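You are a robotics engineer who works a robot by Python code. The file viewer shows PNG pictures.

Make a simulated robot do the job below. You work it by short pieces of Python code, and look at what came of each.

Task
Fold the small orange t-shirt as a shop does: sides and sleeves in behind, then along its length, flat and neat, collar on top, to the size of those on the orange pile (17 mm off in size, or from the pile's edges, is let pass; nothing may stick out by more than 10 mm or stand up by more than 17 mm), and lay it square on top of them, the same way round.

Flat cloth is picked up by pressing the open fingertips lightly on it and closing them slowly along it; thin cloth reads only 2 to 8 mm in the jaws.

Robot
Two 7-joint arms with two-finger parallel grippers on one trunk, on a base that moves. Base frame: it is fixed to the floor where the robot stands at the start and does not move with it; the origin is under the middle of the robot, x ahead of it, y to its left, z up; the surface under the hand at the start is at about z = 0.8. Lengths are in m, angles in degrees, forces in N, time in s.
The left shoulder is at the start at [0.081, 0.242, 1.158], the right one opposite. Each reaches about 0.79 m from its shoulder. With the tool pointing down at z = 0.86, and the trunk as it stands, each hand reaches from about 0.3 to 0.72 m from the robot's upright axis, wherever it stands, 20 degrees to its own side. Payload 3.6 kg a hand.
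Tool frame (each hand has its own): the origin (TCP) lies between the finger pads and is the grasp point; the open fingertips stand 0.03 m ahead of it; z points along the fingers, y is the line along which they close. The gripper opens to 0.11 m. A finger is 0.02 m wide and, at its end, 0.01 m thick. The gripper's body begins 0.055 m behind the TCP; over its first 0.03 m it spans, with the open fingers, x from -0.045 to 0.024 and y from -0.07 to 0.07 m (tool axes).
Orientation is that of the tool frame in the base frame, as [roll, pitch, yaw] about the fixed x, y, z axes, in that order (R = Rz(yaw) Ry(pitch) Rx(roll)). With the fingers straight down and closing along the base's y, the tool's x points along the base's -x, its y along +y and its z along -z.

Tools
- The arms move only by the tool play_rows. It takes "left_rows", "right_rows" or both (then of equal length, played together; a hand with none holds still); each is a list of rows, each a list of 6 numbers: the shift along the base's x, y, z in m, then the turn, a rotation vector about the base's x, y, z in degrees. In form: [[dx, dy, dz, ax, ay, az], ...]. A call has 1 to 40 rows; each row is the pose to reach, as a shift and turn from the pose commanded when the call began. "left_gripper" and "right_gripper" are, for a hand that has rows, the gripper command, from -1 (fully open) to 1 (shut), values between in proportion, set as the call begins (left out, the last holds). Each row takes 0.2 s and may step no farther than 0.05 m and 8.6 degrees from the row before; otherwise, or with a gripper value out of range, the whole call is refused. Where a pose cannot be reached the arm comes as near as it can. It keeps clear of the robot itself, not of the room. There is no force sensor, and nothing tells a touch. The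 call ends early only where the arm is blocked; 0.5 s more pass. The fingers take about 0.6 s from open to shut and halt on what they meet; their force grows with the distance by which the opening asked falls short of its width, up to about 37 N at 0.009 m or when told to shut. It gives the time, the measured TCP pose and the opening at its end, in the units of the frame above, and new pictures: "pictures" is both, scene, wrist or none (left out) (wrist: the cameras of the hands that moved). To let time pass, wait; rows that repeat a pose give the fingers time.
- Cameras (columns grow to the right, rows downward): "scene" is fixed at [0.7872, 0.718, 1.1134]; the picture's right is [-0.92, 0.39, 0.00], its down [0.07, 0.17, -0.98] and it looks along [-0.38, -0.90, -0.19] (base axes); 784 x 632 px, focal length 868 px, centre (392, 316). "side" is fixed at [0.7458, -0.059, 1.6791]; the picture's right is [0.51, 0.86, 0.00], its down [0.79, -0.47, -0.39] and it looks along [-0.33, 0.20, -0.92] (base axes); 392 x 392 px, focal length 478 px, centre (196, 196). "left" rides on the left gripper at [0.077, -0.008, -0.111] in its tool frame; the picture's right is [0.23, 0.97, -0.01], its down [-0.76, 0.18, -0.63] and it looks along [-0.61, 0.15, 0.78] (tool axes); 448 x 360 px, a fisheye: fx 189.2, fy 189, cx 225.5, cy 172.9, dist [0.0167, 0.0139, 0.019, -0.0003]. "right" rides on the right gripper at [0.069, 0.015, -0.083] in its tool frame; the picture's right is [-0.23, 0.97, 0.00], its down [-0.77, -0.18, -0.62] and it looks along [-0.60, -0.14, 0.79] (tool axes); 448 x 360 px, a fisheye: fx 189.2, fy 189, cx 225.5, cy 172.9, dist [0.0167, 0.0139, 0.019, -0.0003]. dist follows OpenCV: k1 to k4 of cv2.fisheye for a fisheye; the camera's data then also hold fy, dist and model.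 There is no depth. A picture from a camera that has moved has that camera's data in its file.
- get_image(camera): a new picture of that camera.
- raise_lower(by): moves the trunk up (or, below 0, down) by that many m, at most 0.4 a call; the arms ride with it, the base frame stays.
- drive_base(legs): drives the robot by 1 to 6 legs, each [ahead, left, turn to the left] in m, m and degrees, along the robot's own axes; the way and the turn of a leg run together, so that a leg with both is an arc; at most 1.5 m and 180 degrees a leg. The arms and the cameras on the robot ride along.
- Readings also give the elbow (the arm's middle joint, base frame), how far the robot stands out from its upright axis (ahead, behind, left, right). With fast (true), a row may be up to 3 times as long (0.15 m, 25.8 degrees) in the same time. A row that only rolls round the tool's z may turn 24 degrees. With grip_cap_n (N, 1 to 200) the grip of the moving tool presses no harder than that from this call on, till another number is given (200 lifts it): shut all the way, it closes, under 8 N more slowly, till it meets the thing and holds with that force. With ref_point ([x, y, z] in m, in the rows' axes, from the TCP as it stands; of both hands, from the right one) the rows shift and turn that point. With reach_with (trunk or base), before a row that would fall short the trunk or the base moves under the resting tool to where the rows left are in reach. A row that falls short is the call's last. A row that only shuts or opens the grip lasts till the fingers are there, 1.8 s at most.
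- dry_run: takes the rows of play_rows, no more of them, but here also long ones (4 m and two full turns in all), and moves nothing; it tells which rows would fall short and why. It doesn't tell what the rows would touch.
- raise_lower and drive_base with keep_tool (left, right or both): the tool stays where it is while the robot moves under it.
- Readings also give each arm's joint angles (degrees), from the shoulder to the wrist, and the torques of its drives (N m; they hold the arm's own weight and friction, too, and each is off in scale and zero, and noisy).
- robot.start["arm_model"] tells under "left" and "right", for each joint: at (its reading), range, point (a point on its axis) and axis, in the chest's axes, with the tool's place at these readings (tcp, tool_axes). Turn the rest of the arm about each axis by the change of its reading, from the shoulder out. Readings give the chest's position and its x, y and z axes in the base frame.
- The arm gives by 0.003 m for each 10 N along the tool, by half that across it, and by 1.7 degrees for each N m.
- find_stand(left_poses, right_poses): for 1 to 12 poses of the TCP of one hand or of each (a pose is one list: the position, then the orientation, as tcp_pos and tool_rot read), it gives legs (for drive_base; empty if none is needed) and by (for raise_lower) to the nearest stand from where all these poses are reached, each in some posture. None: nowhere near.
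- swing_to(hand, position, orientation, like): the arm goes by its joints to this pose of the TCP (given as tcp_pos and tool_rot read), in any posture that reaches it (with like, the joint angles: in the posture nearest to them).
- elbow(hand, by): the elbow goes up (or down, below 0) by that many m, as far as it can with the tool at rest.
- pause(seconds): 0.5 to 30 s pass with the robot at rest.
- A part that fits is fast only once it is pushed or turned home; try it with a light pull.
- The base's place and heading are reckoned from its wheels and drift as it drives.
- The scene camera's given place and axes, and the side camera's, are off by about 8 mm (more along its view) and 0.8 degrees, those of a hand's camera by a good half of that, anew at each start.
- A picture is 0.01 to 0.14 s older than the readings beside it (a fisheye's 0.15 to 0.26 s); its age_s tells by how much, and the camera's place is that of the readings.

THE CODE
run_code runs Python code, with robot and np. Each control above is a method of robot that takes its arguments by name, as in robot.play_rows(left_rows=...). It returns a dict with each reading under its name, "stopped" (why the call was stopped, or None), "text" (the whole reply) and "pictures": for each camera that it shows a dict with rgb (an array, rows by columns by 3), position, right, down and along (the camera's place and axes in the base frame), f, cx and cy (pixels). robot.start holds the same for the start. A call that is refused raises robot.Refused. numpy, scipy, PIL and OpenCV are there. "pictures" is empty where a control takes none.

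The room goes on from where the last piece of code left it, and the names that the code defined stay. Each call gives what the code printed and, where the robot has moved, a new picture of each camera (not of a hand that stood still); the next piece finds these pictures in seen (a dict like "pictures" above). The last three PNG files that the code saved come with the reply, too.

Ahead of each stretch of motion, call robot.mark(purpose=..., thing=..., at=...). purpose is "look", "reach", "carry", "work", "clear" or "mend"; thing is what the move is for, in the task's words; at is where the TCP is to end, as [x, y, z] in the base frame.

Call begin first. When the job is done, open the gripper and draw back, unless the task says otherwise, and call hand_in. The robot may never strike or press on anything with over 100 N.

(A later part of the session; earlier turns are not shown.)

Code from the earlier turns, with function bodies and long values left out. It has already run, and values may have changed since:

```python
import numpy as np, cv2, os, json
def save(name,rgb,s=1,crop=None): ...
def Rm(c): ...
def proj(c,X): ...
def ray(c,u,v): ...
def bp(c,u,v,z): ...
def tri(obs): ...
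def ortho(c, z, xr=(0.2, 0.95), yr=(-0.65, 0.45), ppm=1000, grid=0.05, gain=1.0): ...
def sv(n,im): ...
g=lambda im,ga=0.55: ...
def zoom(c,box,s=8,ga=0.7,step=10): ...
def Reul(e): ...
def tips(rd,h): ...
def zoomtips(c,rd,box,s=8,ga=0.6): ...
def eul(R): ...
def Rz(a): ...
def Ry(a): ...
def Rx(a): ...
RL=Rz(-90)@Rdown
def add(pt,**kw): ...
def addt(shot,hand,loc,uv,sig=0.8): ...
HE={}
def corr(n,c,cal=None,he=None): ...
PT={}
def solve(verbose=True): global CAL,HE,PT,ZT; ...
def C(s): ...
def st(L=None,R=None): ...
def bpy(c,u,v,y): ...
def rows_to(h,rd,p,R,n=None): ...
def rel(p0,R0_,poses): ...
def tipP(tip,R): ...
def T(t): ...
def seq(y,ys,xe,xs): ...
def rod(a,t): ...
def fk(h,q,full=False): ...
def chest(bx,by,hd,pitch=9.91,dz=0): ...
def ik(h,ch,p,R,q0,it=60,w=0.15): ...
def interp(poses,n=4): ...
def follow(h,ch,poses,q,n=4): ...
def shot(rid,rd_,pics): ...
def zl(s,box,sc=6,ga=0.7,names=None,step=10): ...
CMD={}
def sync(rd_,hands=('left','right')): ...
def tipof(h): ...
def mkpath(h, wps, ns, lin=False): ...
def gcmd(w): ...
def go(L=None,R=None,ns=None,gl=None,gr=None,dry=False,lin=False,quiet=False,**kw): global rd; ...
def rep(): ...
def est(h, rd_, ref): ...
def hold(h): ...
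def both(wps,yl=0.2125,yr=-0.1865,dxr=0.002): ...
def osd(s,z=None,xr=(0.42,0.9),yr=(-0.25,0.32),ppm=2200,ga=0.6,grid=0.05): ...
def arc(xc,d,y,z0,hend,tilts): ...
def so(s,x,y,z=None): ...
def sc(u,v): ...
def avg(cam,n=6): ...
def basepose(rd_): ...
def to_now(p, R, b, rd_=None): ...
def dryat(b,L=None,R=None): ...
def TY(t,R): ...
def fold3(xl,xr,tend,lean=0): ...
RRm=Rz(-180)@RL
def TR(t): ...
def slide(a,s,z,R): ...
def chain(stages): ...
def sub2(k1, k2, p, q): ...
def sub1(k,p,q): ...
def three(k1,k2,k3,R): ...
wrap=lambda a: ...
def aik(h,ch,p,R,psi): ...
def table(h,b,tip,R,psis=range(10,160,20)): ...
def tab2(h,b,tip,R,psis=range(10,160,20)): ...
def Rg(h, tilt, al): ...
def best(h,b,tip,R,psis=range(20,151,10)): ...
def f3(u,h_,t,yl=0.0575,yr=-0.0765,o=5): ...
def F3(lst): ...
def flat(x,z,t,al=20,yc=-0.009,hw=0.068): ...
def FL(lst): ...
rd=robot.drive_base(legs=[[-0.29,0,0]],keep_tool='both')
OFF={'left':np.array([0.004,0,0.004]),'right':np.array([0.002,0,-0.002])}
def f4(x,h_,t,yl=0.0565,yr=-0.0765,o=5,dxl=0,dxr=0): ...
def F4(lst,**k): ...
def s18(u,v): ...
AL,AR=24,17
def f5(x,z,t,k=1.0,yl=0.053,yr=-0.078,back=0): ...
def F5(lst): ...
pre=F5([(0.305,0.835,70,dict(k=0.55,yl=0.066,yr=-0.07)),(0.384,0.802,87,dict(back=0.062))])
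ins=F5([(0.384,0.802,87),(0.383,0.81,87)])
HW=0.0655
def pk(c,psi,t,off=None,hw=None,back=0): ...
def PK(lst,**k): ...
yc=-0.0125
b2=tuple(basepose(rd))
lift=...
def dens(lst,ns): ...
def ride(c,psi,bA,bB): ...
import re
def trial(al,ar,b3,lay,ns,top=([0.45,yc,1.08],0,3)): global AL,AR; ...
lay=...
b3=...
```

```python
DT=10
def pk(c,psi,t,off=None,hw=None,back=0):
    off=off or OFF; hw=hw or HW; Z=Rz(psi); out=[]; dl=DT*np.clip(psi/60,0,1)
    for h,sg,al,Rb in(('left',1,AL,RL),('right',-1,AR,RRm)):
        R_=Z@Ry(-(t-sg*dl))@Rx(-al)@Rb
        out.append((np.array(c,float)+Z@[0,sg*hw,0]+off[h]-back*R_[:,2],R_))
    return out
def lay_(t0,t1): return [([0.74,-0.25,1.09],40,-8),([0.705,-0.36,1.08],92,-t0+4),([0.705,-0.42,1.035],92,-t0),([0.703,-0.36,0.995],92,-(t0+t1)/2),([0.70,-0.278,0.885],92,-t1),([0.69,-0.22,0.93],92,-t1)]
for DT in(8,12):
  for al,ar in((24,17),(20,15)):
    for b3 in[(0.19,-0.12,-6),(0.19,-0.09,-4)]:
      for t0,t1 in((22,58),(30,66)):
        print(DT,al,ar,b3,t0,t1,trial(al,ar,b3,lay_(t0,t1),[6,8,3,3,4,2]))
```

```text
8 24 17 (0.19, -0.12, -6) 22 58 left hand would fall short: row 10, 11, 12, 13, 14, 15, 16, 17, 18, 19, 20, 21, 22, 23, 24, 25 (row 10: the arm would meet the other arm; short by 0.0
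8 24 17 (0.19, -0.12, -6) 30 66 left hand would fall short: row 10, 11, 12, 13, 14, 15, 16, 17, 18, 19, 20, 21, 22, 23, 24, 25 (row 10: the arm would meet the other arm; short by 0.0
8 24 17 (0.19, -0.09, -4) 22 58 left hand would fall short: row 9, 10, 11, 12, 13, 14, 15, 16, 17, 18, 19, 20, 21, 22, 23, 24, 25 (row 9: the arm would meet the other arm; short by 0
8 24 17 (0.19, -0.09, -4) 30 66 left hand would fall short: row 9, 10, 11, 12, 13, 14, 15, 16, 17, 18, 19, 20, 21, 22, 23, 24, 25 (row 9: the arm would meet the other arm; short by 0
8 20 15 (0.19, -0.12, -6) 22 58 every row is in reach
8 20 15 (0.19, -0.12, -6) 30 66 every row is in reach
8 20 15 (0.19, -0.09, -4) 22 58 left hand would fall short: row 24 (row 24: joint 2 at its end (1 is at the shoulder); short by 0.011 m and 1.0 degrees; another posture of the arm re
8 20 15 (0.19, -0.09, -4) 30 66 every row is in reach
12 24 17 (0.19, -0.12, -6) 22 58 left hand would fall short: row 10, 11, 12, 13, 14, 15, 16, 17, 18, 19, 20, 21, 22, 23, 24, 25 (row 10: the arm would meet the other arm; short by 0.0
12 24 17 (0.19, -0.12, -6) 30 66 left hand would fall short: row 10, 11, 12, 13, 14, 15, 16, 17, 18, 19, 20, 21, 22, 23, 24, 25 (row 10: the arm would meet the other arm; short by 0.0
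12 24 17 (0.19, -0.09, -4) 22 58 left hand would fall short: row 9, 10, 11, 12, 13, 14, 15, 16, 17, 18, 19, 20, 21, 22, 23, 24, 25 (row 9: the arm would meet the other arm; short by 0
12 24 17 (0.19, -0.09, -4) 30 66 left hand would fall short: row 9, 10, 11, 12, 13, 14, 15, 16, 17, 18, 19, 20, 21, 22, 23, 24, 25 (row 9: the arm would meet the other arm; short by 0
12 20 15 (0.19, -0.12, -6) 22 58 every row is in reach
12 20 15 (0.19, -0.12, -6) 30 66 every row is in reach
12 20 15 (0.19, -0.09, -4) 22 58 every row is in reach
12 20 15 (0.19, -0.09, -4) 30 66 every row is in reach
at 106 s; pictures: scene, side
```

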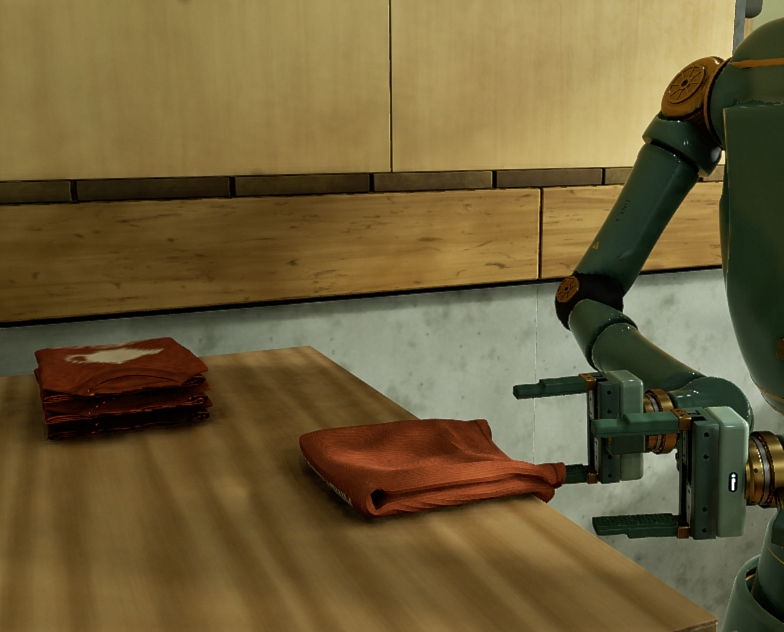

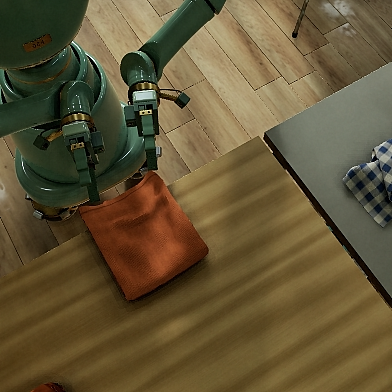

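```python
AL,AR,DT=20,15,10
shot('19',rd,{k:avg(k,3) for k in('scene','side','left','right')})
HE[('19','left')]=-OFF['left']; HE[('19','right')]=-OFF['right']
sv('z1.png',np.hstack([zl('scene19',(470,370,650,545),5,0.5,[],25),zl('side19',(70,140,170,240),9,0.5,[],25)[:875]]))
sv('z2.png',np.hstack([zl('right19',(140,85,310,215),5,0.45,[],25),zl('left19',(100,90,270,220),5,0.5,[],25)]))
```

```text
at 106 s; pictures: z1.png, z2.png
```

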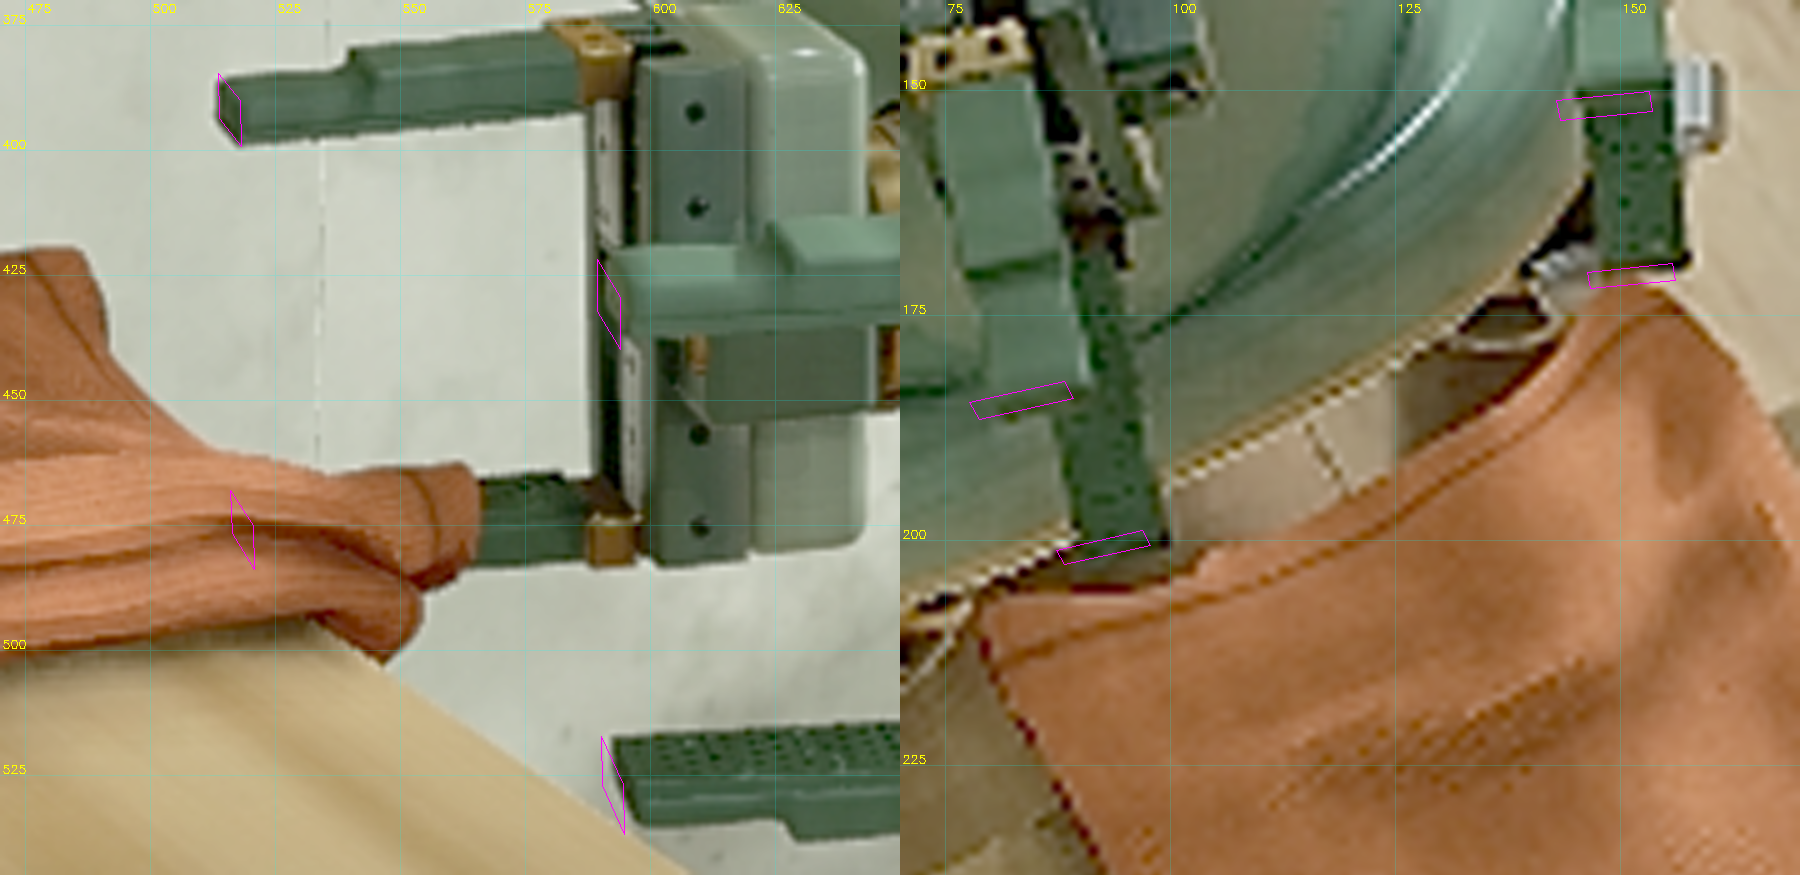

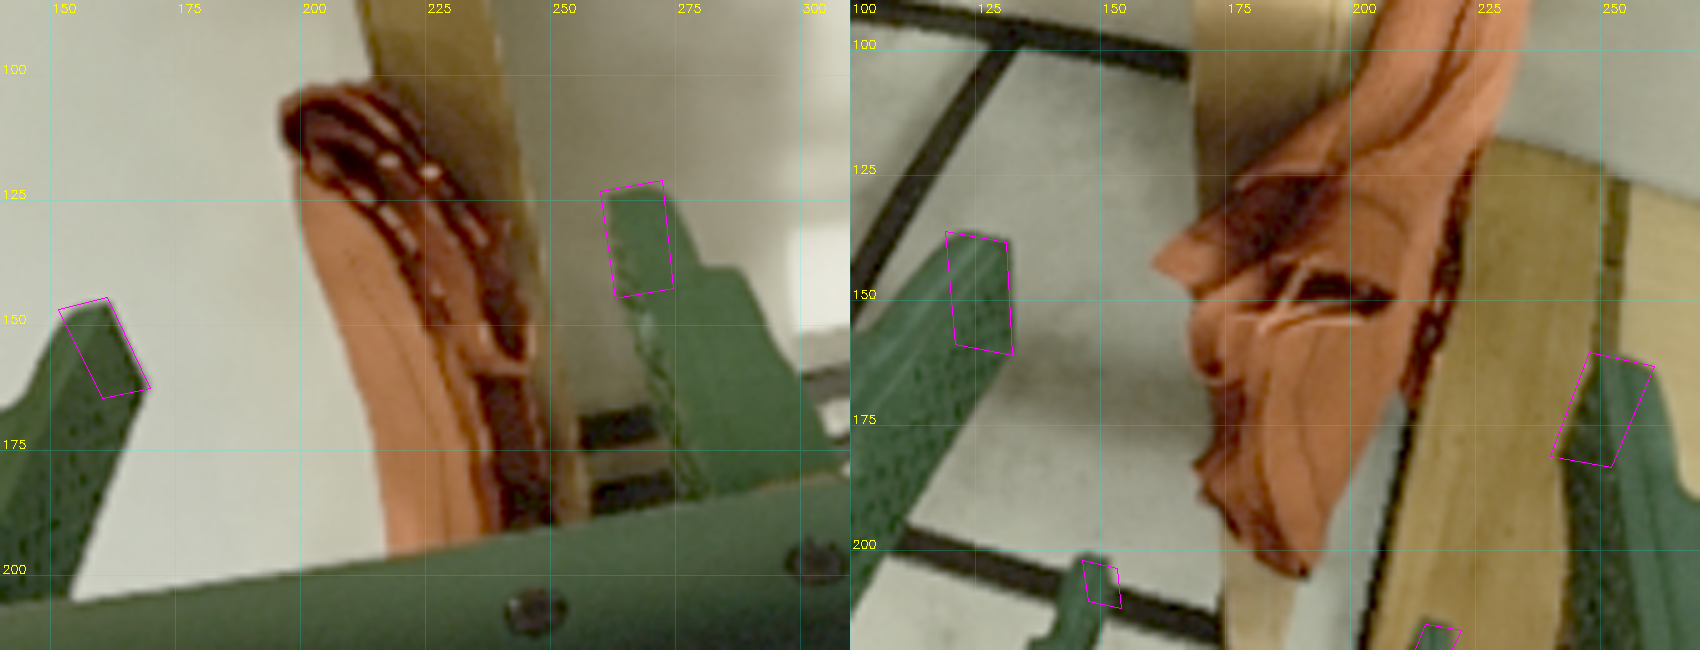

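```python
OFF={'left':np.array([0.0055,-0.001,0.004]),'right':np.array([0.0035,-0.002,-0.002])}
YL,YR=0.0555,-0.0775
go(*F5([(0.384,0.802,87,dict(yl=YL,yr=YR))]),[6])
```

```text
t 108.2 chest [-0.1004, -0.0023, 1.1609] []
left tip [0.3892 0.0543 0.8065] dev mm [-0.3 -0.3  0.4] rot [-0.2 -0.1  0.1] w 0.085 q [ 49.  31. -91.  96. -42. -65.  42.] tq [6.98, 0.5, 7.74, 4.89, -0.77, -0.95, 0.04] el [0.09 0.38 0.94]
right tip [ 0.387  -0.0794  0.8002] dev mm [-0.5  0.1  0.2] rot [-0.  -0.1 -0. ] w 0.0846 q [  50.   13.  -95.   85.   -4. -118.   57.] tq [9.7, -1.8, 5.74, 2.45, -0.75, -0.78, -0.09] el [ 0.12 -0.29  0.92]
at 108 s; pictures: scene, right, left, side
```

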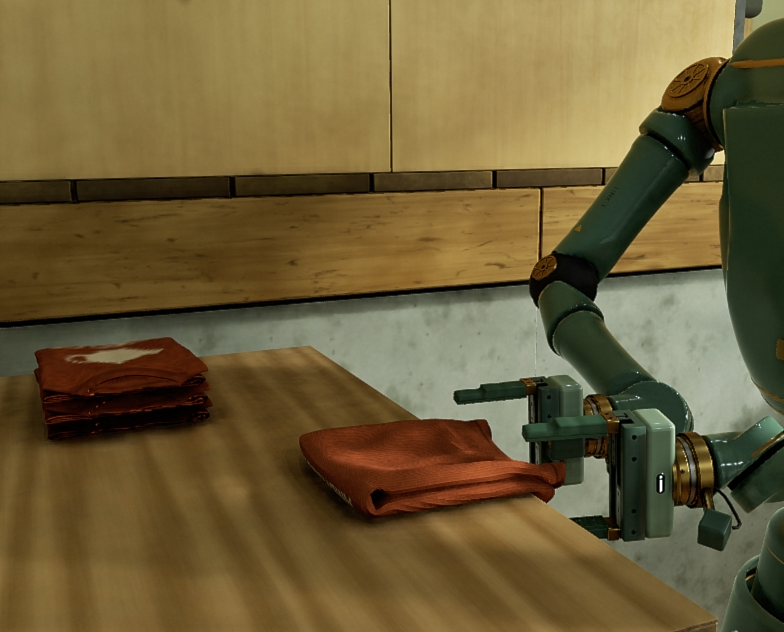

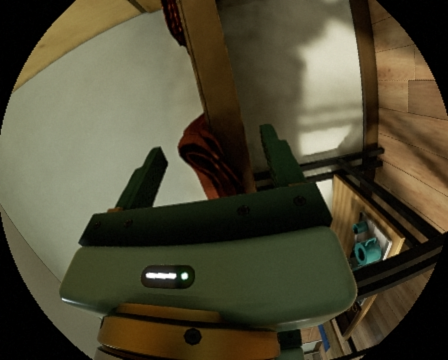

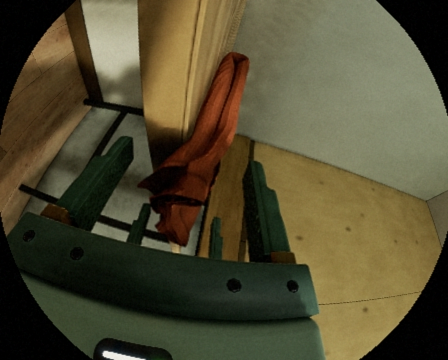

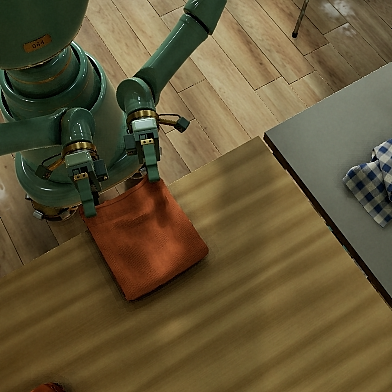

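```python
robot.mark(purpose='work',thing='small orange t-shirt',at=[0.36,0.065,0.812])
kw=dict(yl=YL,yr=YR)
go(*F5([(0.382,0.81,87,kw),(0.377,0.821,87,kw),(0.377,0.829,87,kw)]),[3,4,3],gl=0.05,gr=0.05)
```

```text
t 111.1 chest [-0.1006, -0.0022, 1.1619] []
left tip [0.3824 0.0548 0.8335] dev mm [-0.1  0.2  0.6] rot [-0.1  0.2  0.1] w 0.05 q [ 50.  34. -91. 103. -37. -67.  37.] tq [7.42, 0.66, 8.18, 4.89, -0.76, -0.68, 0.03] el [0.09 0.39 0.95]
right tip [ 0.3803 -0.0792  0.8274] dev mm [-0.2  0.2  0.4] rot [-0.2  0.1  0.1] w 0.0519 q [  50.   15.  -93.   91.   -4. -121.   53.] tq [10.17, -2.0, 5.67, 3.28, -0.74, -0.71, -0.09] el [ 0.12 -0.3   0.92]
at 111 s; pictures: scene, right, left, side
```

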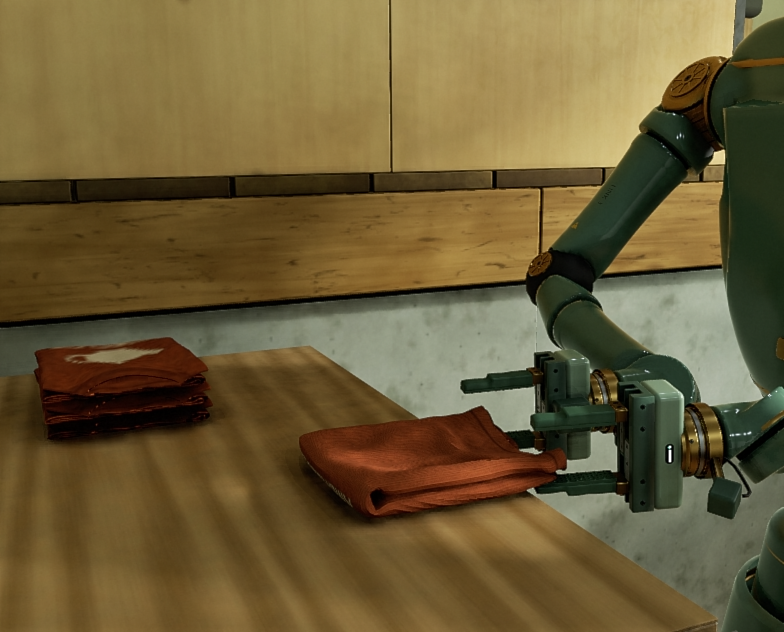

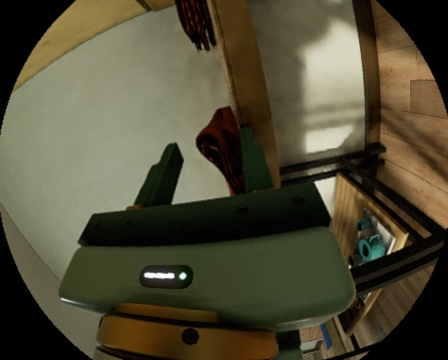

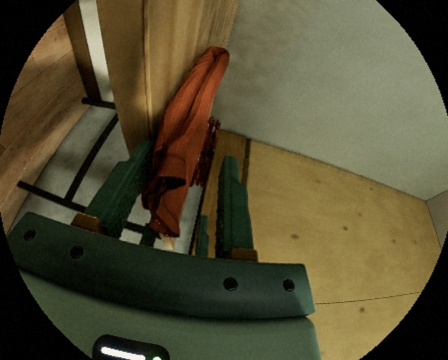

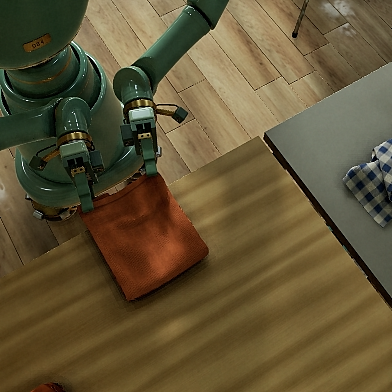

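```python
shot('20',rd,{k:avg(k,3) for k in('scene','side','left','right')})
HE[('20','left')]=-OFF['left']; HE[('20','right')]=-OFF['right']
sv('z1.png',np.hstack([zl('scene20',(440,380,620,530),5,0.5,[],25),osd('side20',z=0.818,xr=(0.30,0.55),yr=(-0.13,0.12),grid=0.02,ppm=3000,ga=0.5)[:750]]))
sv('z2.png',np.hstack([zl('right20',(140,90,310,220),5,0.45,[],25),zl('left20',(110,110,280,240),5,0.5,[],25)]))
```

```text
at 111 s; pictures: z1.png, z2.png
```

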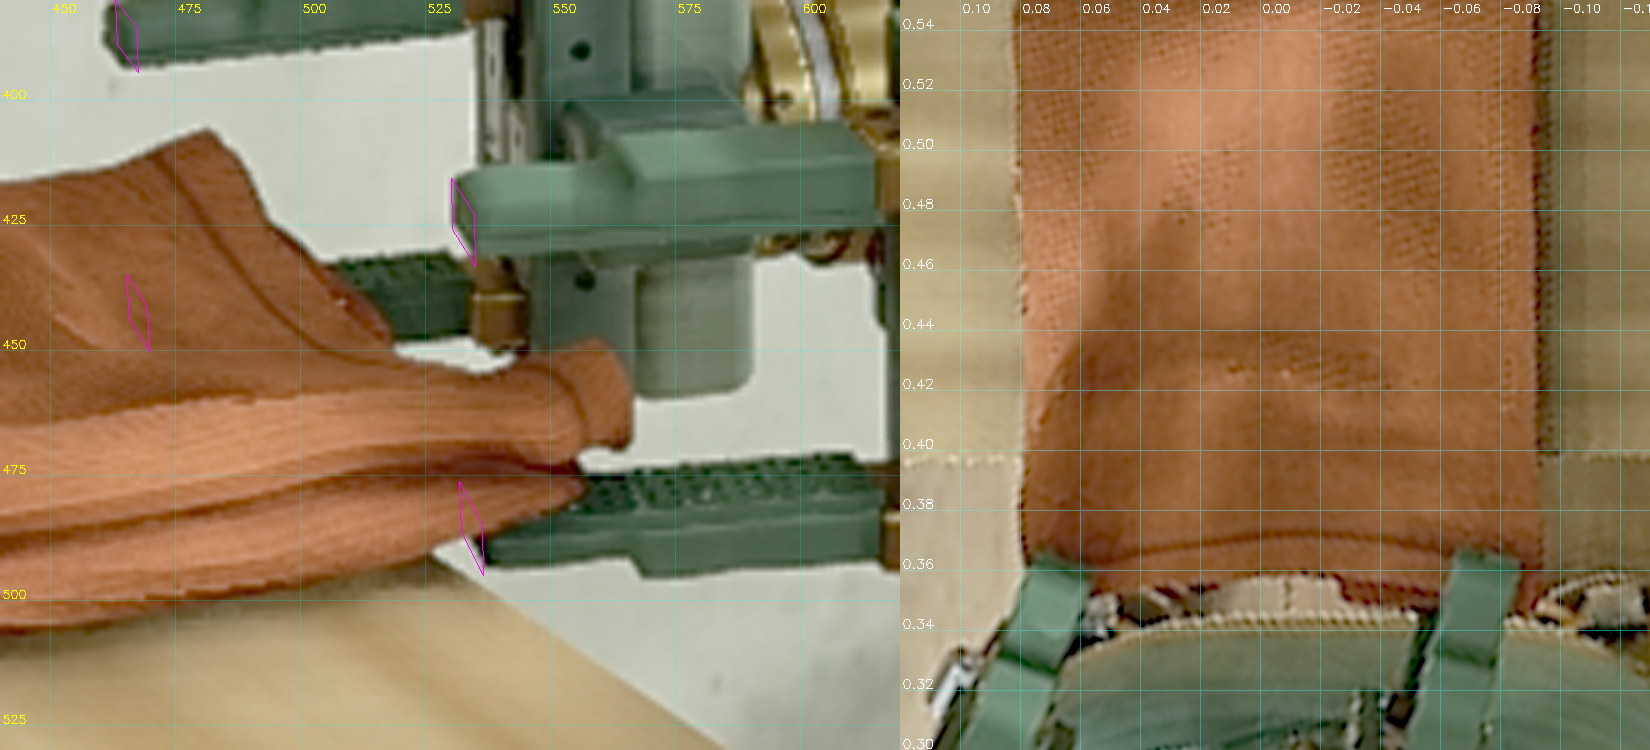

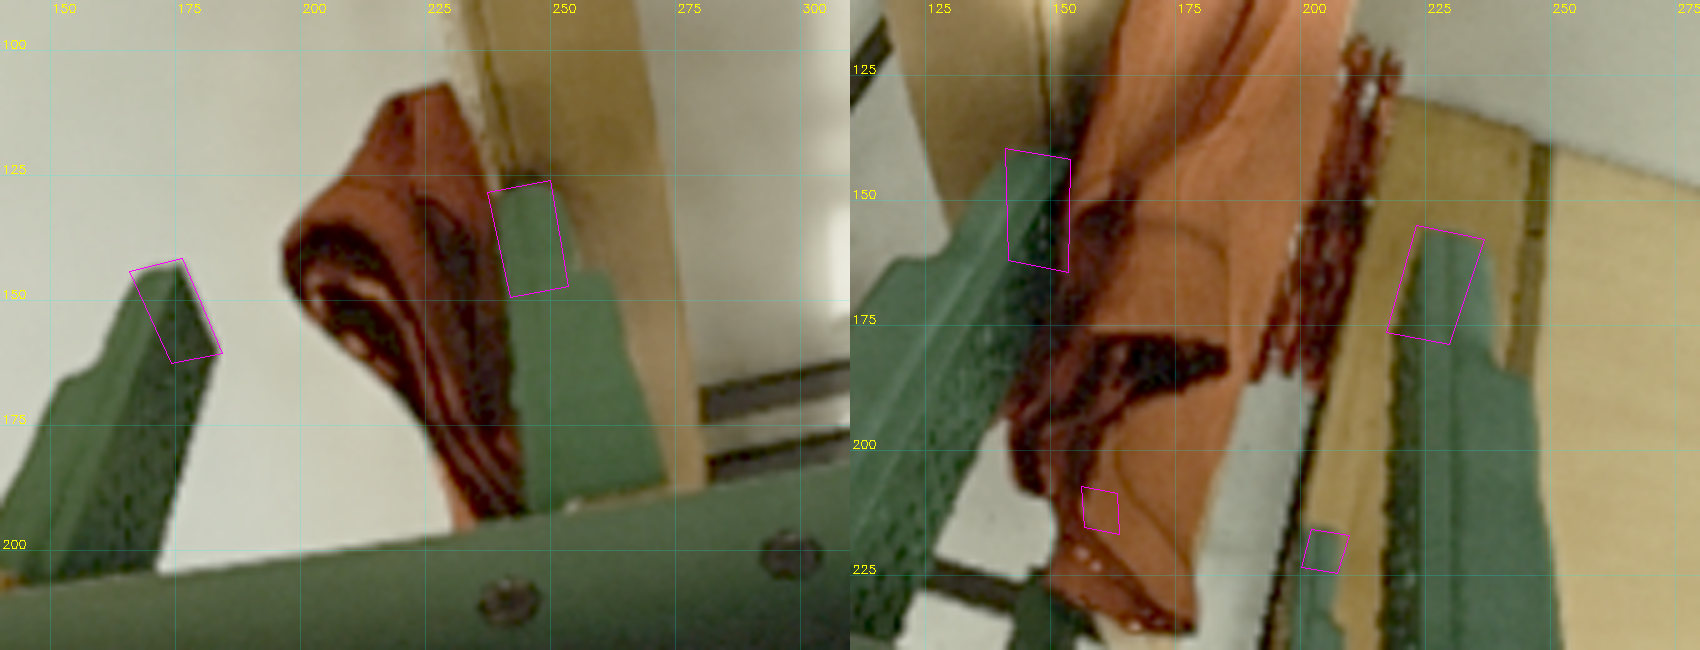

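```python
print(b2, lift if 'lift' in globals() else None)
P={n:avg(n,4) for n in('scene','side','left','right')}
shot('21',rd,P)
for h in('left','right'): HE[('21',h)]=-OFF[h]
from PIL import Image
Image.fromarray(g(P['scene']['rgb'],0.7)).save('a.png')
Image.fromarray(cv2.resize(np.hstack([g(P['left']['rgb'],0.7),g(P['right']['rgb'],0.7)]),None,fx=2,fy=2,interpolation=cv2.INTER_CUBIC)).save('b.png')
Image.fromarray(cv2.resize(g(P['side']['rgb'],0.7),None,fx=3,fy=3,interpolation=cv2.INTER_CUBIC)).save('c.png')
```

```text
(np.float64(-0.1621), np.float64(-0.0004), np.float64(0.3)) [([np.float64(0.3932522544663956), -0.0125, np.float64(0.8701434243653637)], 0, 67), ([np.float64(0.43279184719828695), -0.0125, np.float64(0.9322081528017131)], 0, 42), ([0.465, -0.0125, 0.99], 0, 18), ([0.45, -0.0125, 1.08], 0, 3)]
at 111 s; pictures: a.png, b.png, c.png
```

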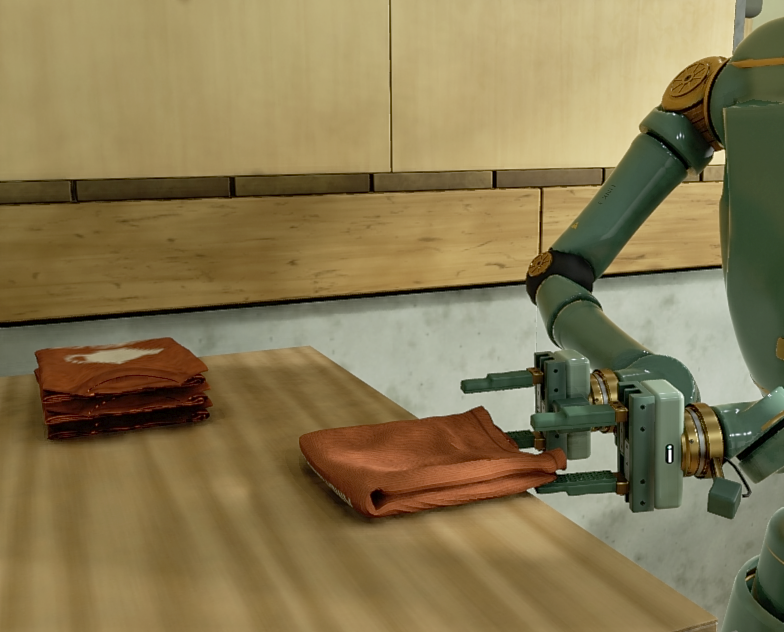

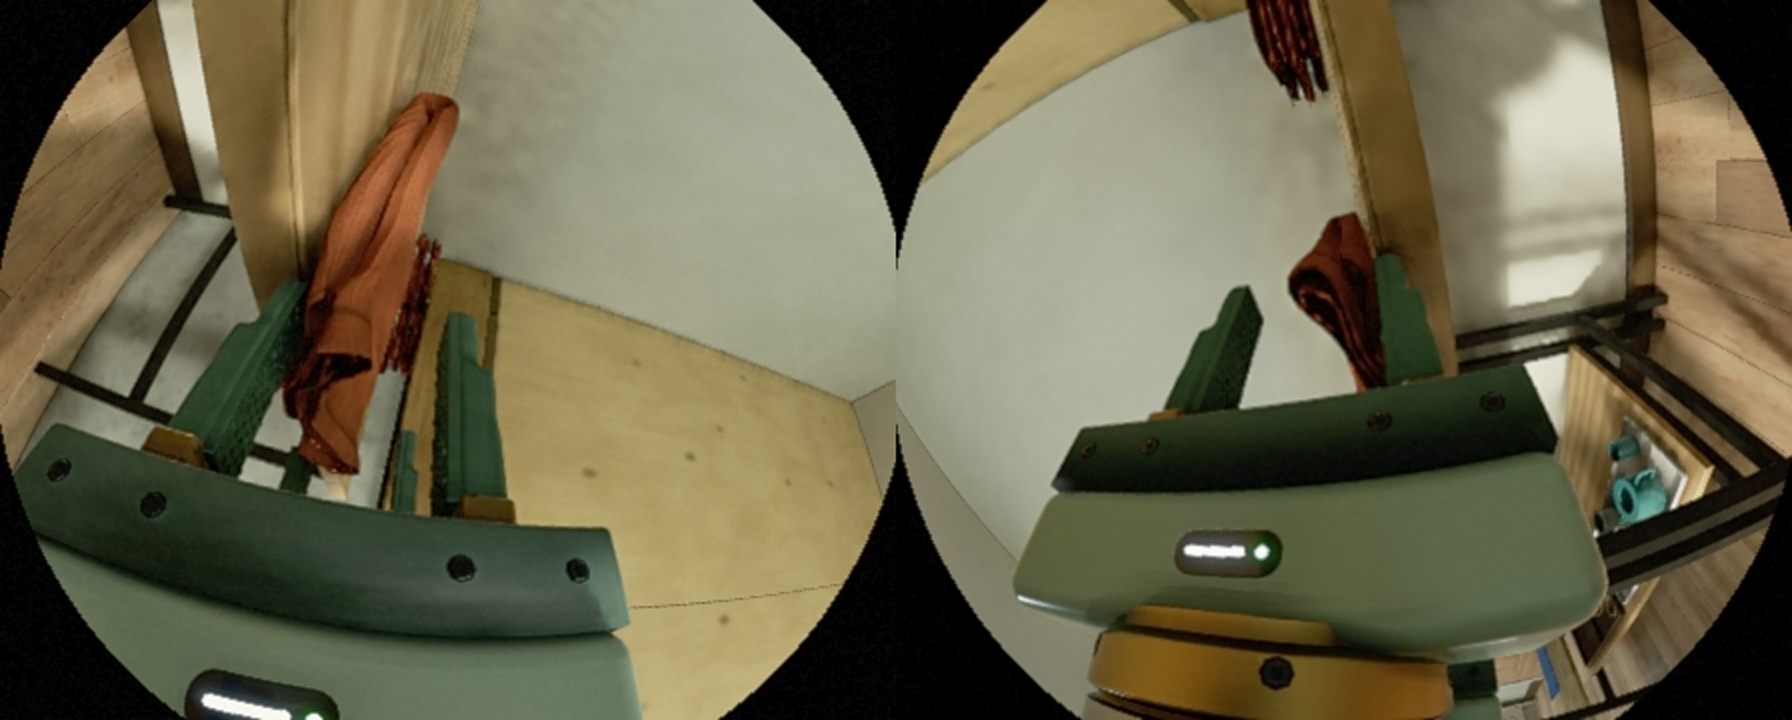

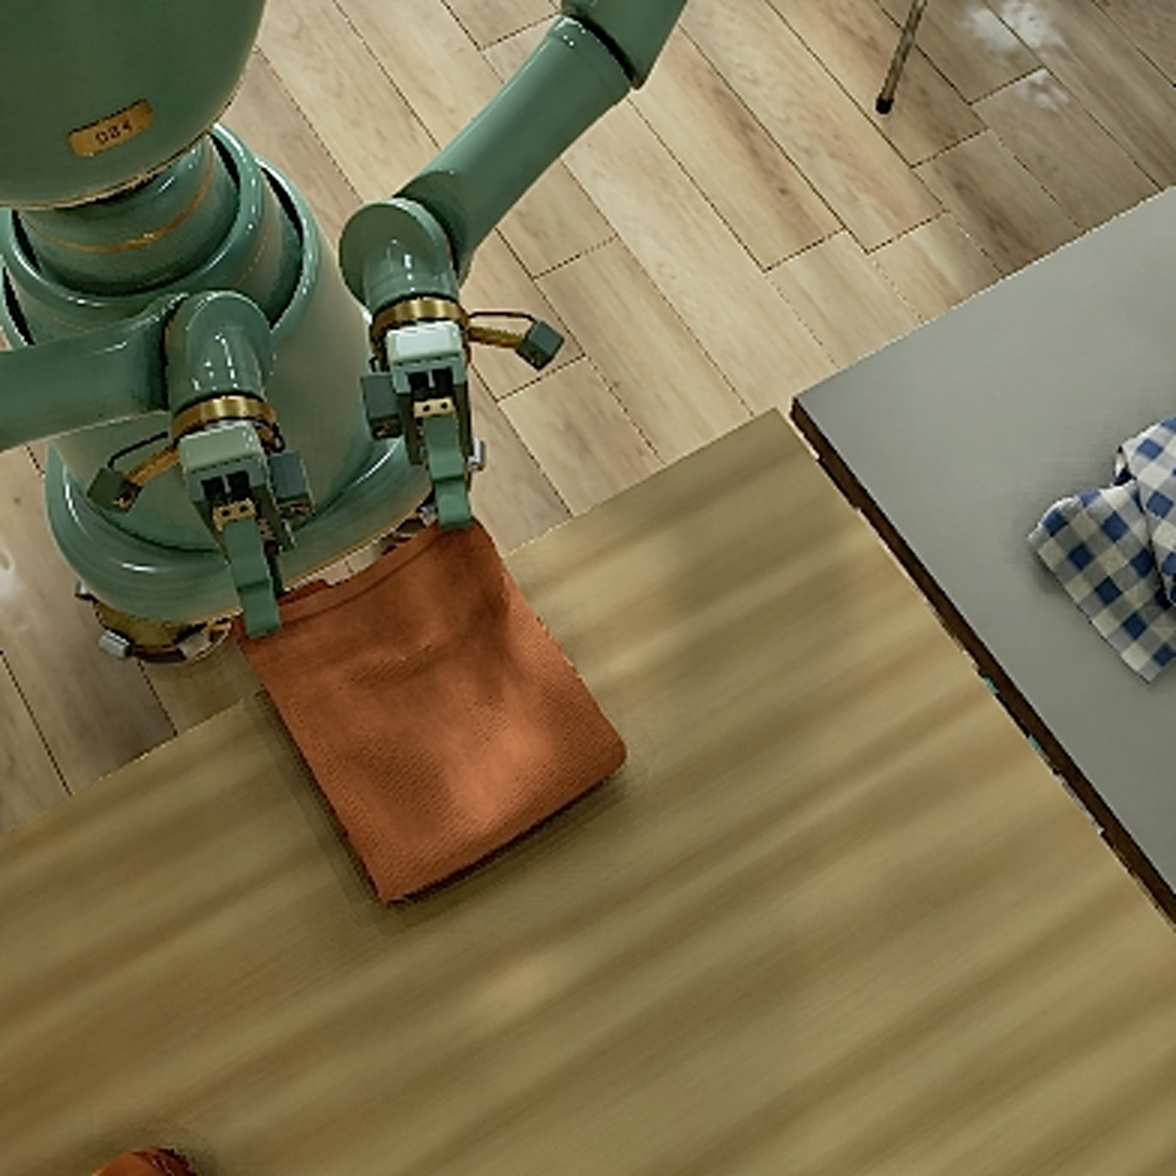

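```python
robot.mark(purpose='reach',thing='small orange t-shirt',at=[0.353,-0.011,0.81])
yy=dict(yl=YL,yr=YR)
Lw,Rw=F5([(0.383,0.8235,87,yy),(0.383,0.809,87,yy)])
go(Lw,Rw,[3,8],gl=0,gr=0,lin=True,grip_cap_n=16)
P={n:avg(n,4) for n in('scene','side','left','right')}
shot('22',rd,P)
for h in('left','right'): HE[('22',h)]=-OFF[h]
sv('a.png',zoom(P['scene'],(280,330,700,560),4,0.7,50))
sv('b.png',cv2.resize(np.hstack([g(P['left']['rgb'],0.7),g(P['right']['rgb'],0.7)]),None,fx=2,fy=2,interpolation=cv2.INTER_CUBIC))
sv('c.png',osd('side22',0.82,(0.28,0.62),(-0.17,0.17),3000))
```

```text
t 113.9 chest [-0.1004, -0.0023, 1.1608] []
left tip [0.3878 0.0551 0.8135] dev mm [-0.7  0.5  0.6] rot [-0.1  0.2  0.1] w 0.0062 q [ 49.  32. -91.  98. -40. -66.  40.] tq [6.91, 0.43, 8.08, 4.63, -0.79, -0.92, -0.01] el [0.09 0.38 0.94]
right tip [ 0.3859 -0.0795  0.807 ] dev mm [-0.6  0.   0.1] rot [-0.2  0.2 -0. ] w 0.0099 q [  50.   14.  -95.   86.   -4. -119.   56.] tq [9.18, -2.51, 5.99, 2.7, -0.75, -0.75, -0.17] el [ 0.12 -0.29  0.92]
at 114 s; pictures: scene, right, left, side, a.png, b.png, c.png
```

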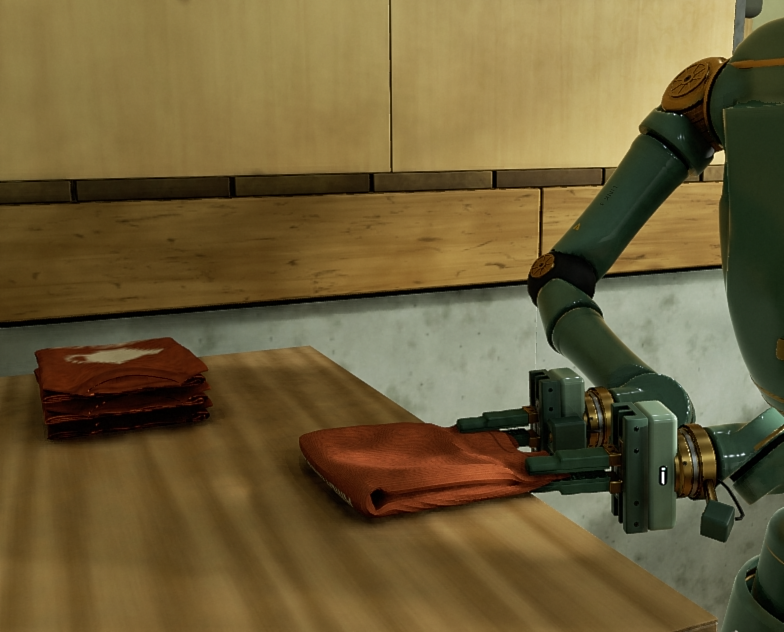

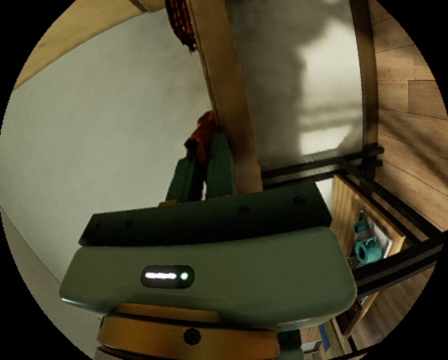

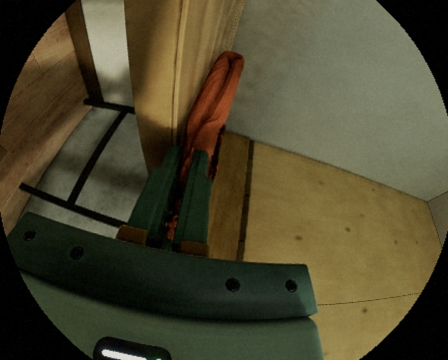

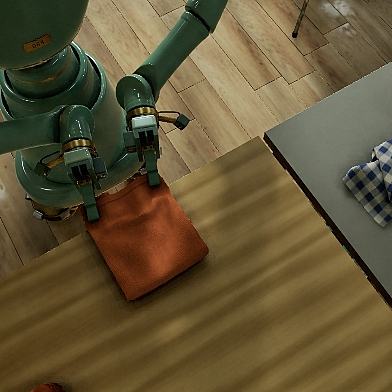

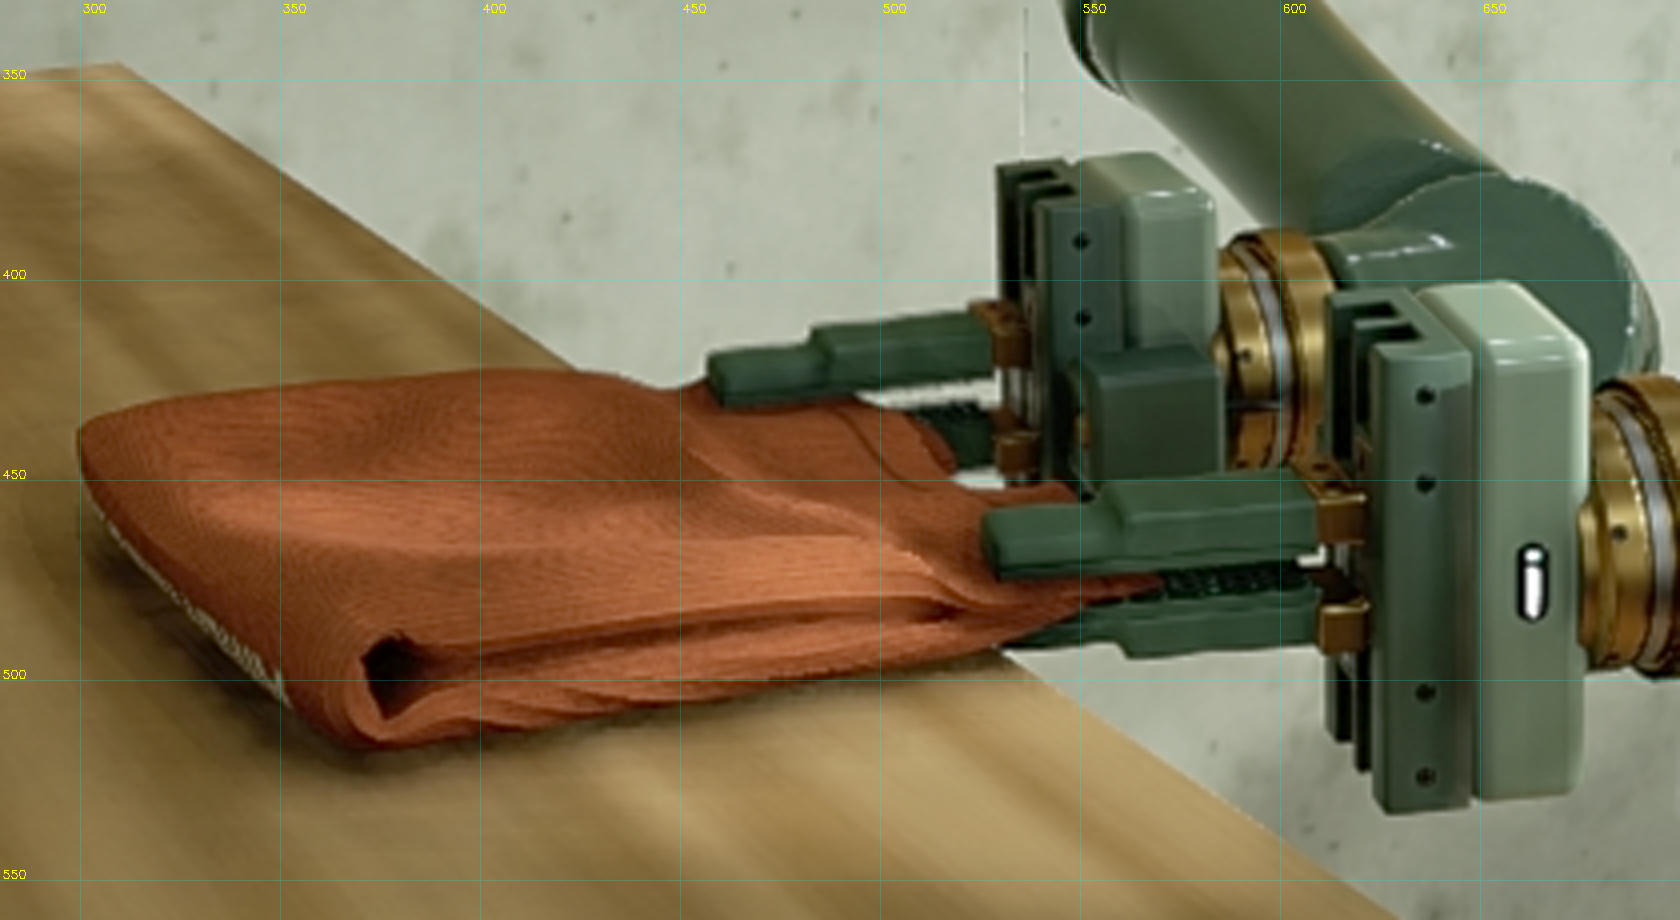

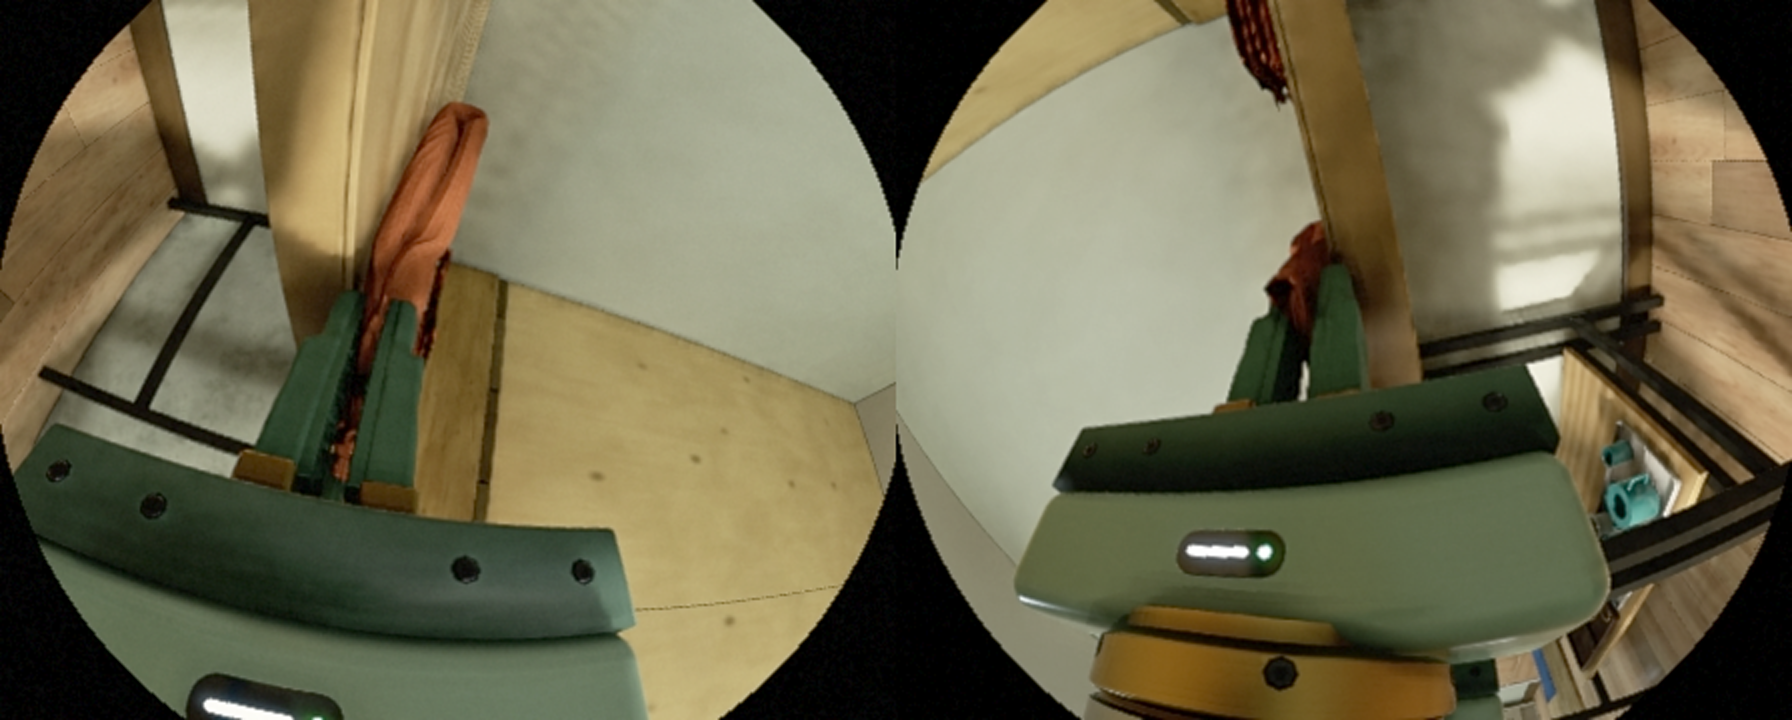

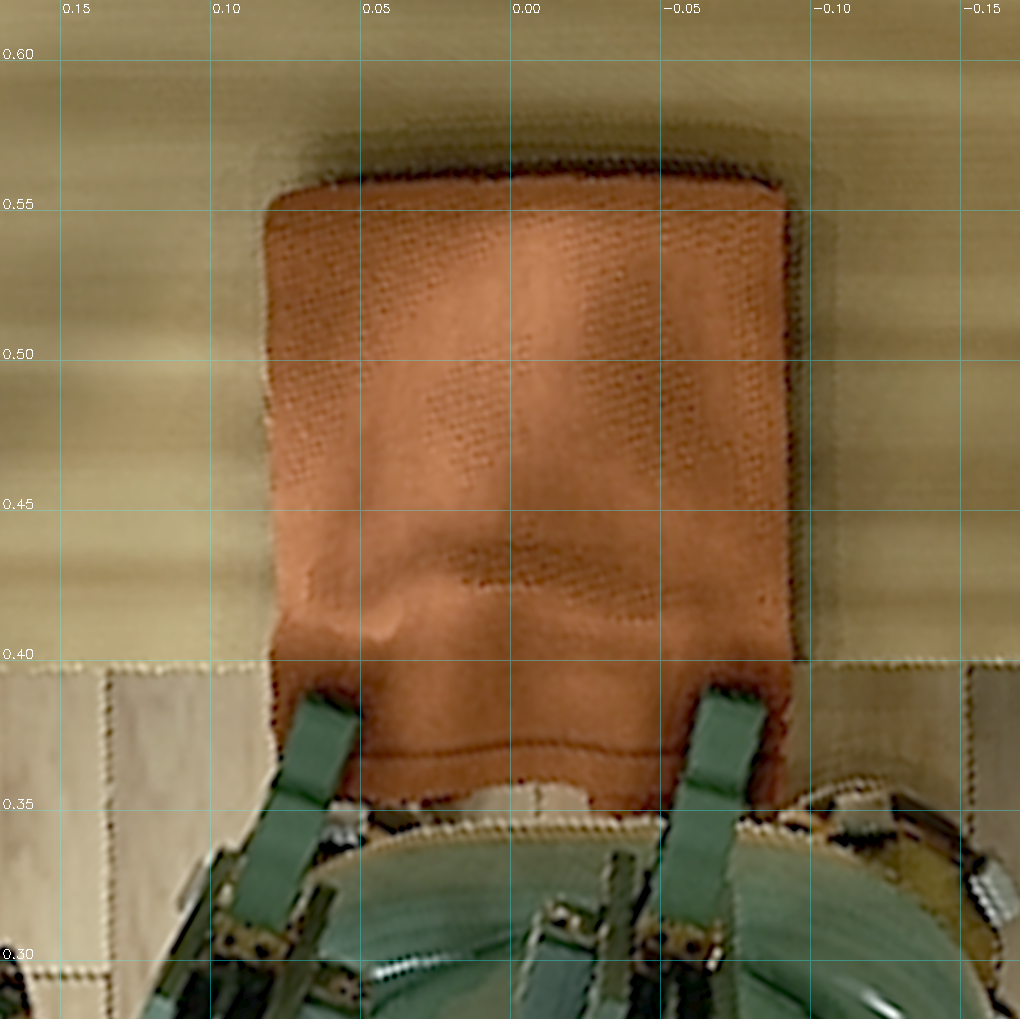

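```python
r_=robot.get_image(camera='side'); print({k:r_[k] for k in r_ if 'width' in k or k=='time_s'})
yc=-0.011; HW=0.0665
lift=[([0.553-0.17*np.cos(np.radians(a)),yc,0.812+0.17*np.sin(np.radians(a))],0,87-a) for a in(20,45)]+[([0.465,yc,0.99],0,18),([0.45,yc,1.08],0,3)]
Lw,Rw=PK([([0.383,yc,0.809],0,87)])
print(np.abs(Lw[0][0]-tipof('left')).max(),np.abs(Rw[0][0]-tipof('right')).max(),np.abs(Lw[0][1]-CMD['left'][1]).max(),np.abs(Rw[0][1]-CMD['right'][1]).max())
Lw,Rw=PK(lift)
go(Lw,Rw,[4,4,4,4],dry=True)
b2=tuple(basepose(rd))
for b3 in [(0.19,-0.12,-6),(0.19,-0.09,-4)]:
    c,ps=ride(lift[-1][0],0,b2,b3)
    print(b3,c.round(3),ps)
    print(chain([(b2,*PK(dens([([0.383,yc,0.81],0,87)]+lift,[1,2,2,1]))),(b3,*PK(dens([(c,ps,3)]+lay_(26,62),[4,5,2,3,3,2])))]))
print(PT)
```

```text
{}
6.938893903907228e-18 0.0 5.551115123125783e-16 4.440892098500626e-16
every row is in reach
(0.19, -0.12, -6) [ 0.797 -0.198  1.08 ] -6.3
every row is in reach
(0.19, -0.09, -4) [ 0.8   -0.146  1.08 ] -4.3
every row is in reach
{'A': array([0.64693967, 0.02644429, 0.80604084]), 'W': array([0.79069465, 0.04486648, 0.80639646]), 'armpit': array([0.55187512, 0.06395006, 0.80483176]), 'base1': array([0.69918619, 0.05820587, 0.80631774]), 'base2': array([0.73796213, 0.05847506, 0.80631576]), 'collarF': array([0.77112068, 0.25067081, 0.80554803]), 'collarN': array([0.66451826, 0.2501357 , 0.80371143]), 'hemF': array([ 0.88355924, -0.1947774 ,  0.80629788]), 'hemN': array([ 0.55572729, -0.19771647,  0.80532075]), 'knob': array([0.71792252, 0.13089238, 0.80660409]), 'p_foldF': array([ 0.79357972, -0.44980847,  0.85871376]), 'p_foldN': array([ 0.62689533, -0.44438054,  0.86200451]), 'p_knob': array([ 0.70240636, -0.34164804,  0.85978885]), 'p_shN': array([ 0.61247983, -0.26267474,  0.86039192]),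 'p_spout': array([ 0.64593857, -0.37197001,  0.86426609]), 'seamF': array([0.85911057, 0.20972102, 0.80623983]), 'seamN': array([0.5789738 , 0.20782261, 0.80539228]), 'slbot': array([0.51406974, 0.0487203 , 0.807565  ]), 'sltop': array([0.46015843, 0.13796774, 0.80512042]), 'sltopF': array([0.98029959, 0.13829996, 0.80699546]), 'spout': array([0.65890997, 0.11286953, 0.80618812]), 'spout2': array([0.6700399 , 0.11780826, 0.80607024]), 'tabL': array([0.38844234, 0.30419103, 0.80168613]), 'tabR': array([ 0.3980327 , -0.56728984,  0.80207715])}
at 114 s; pictures: scene, side
```

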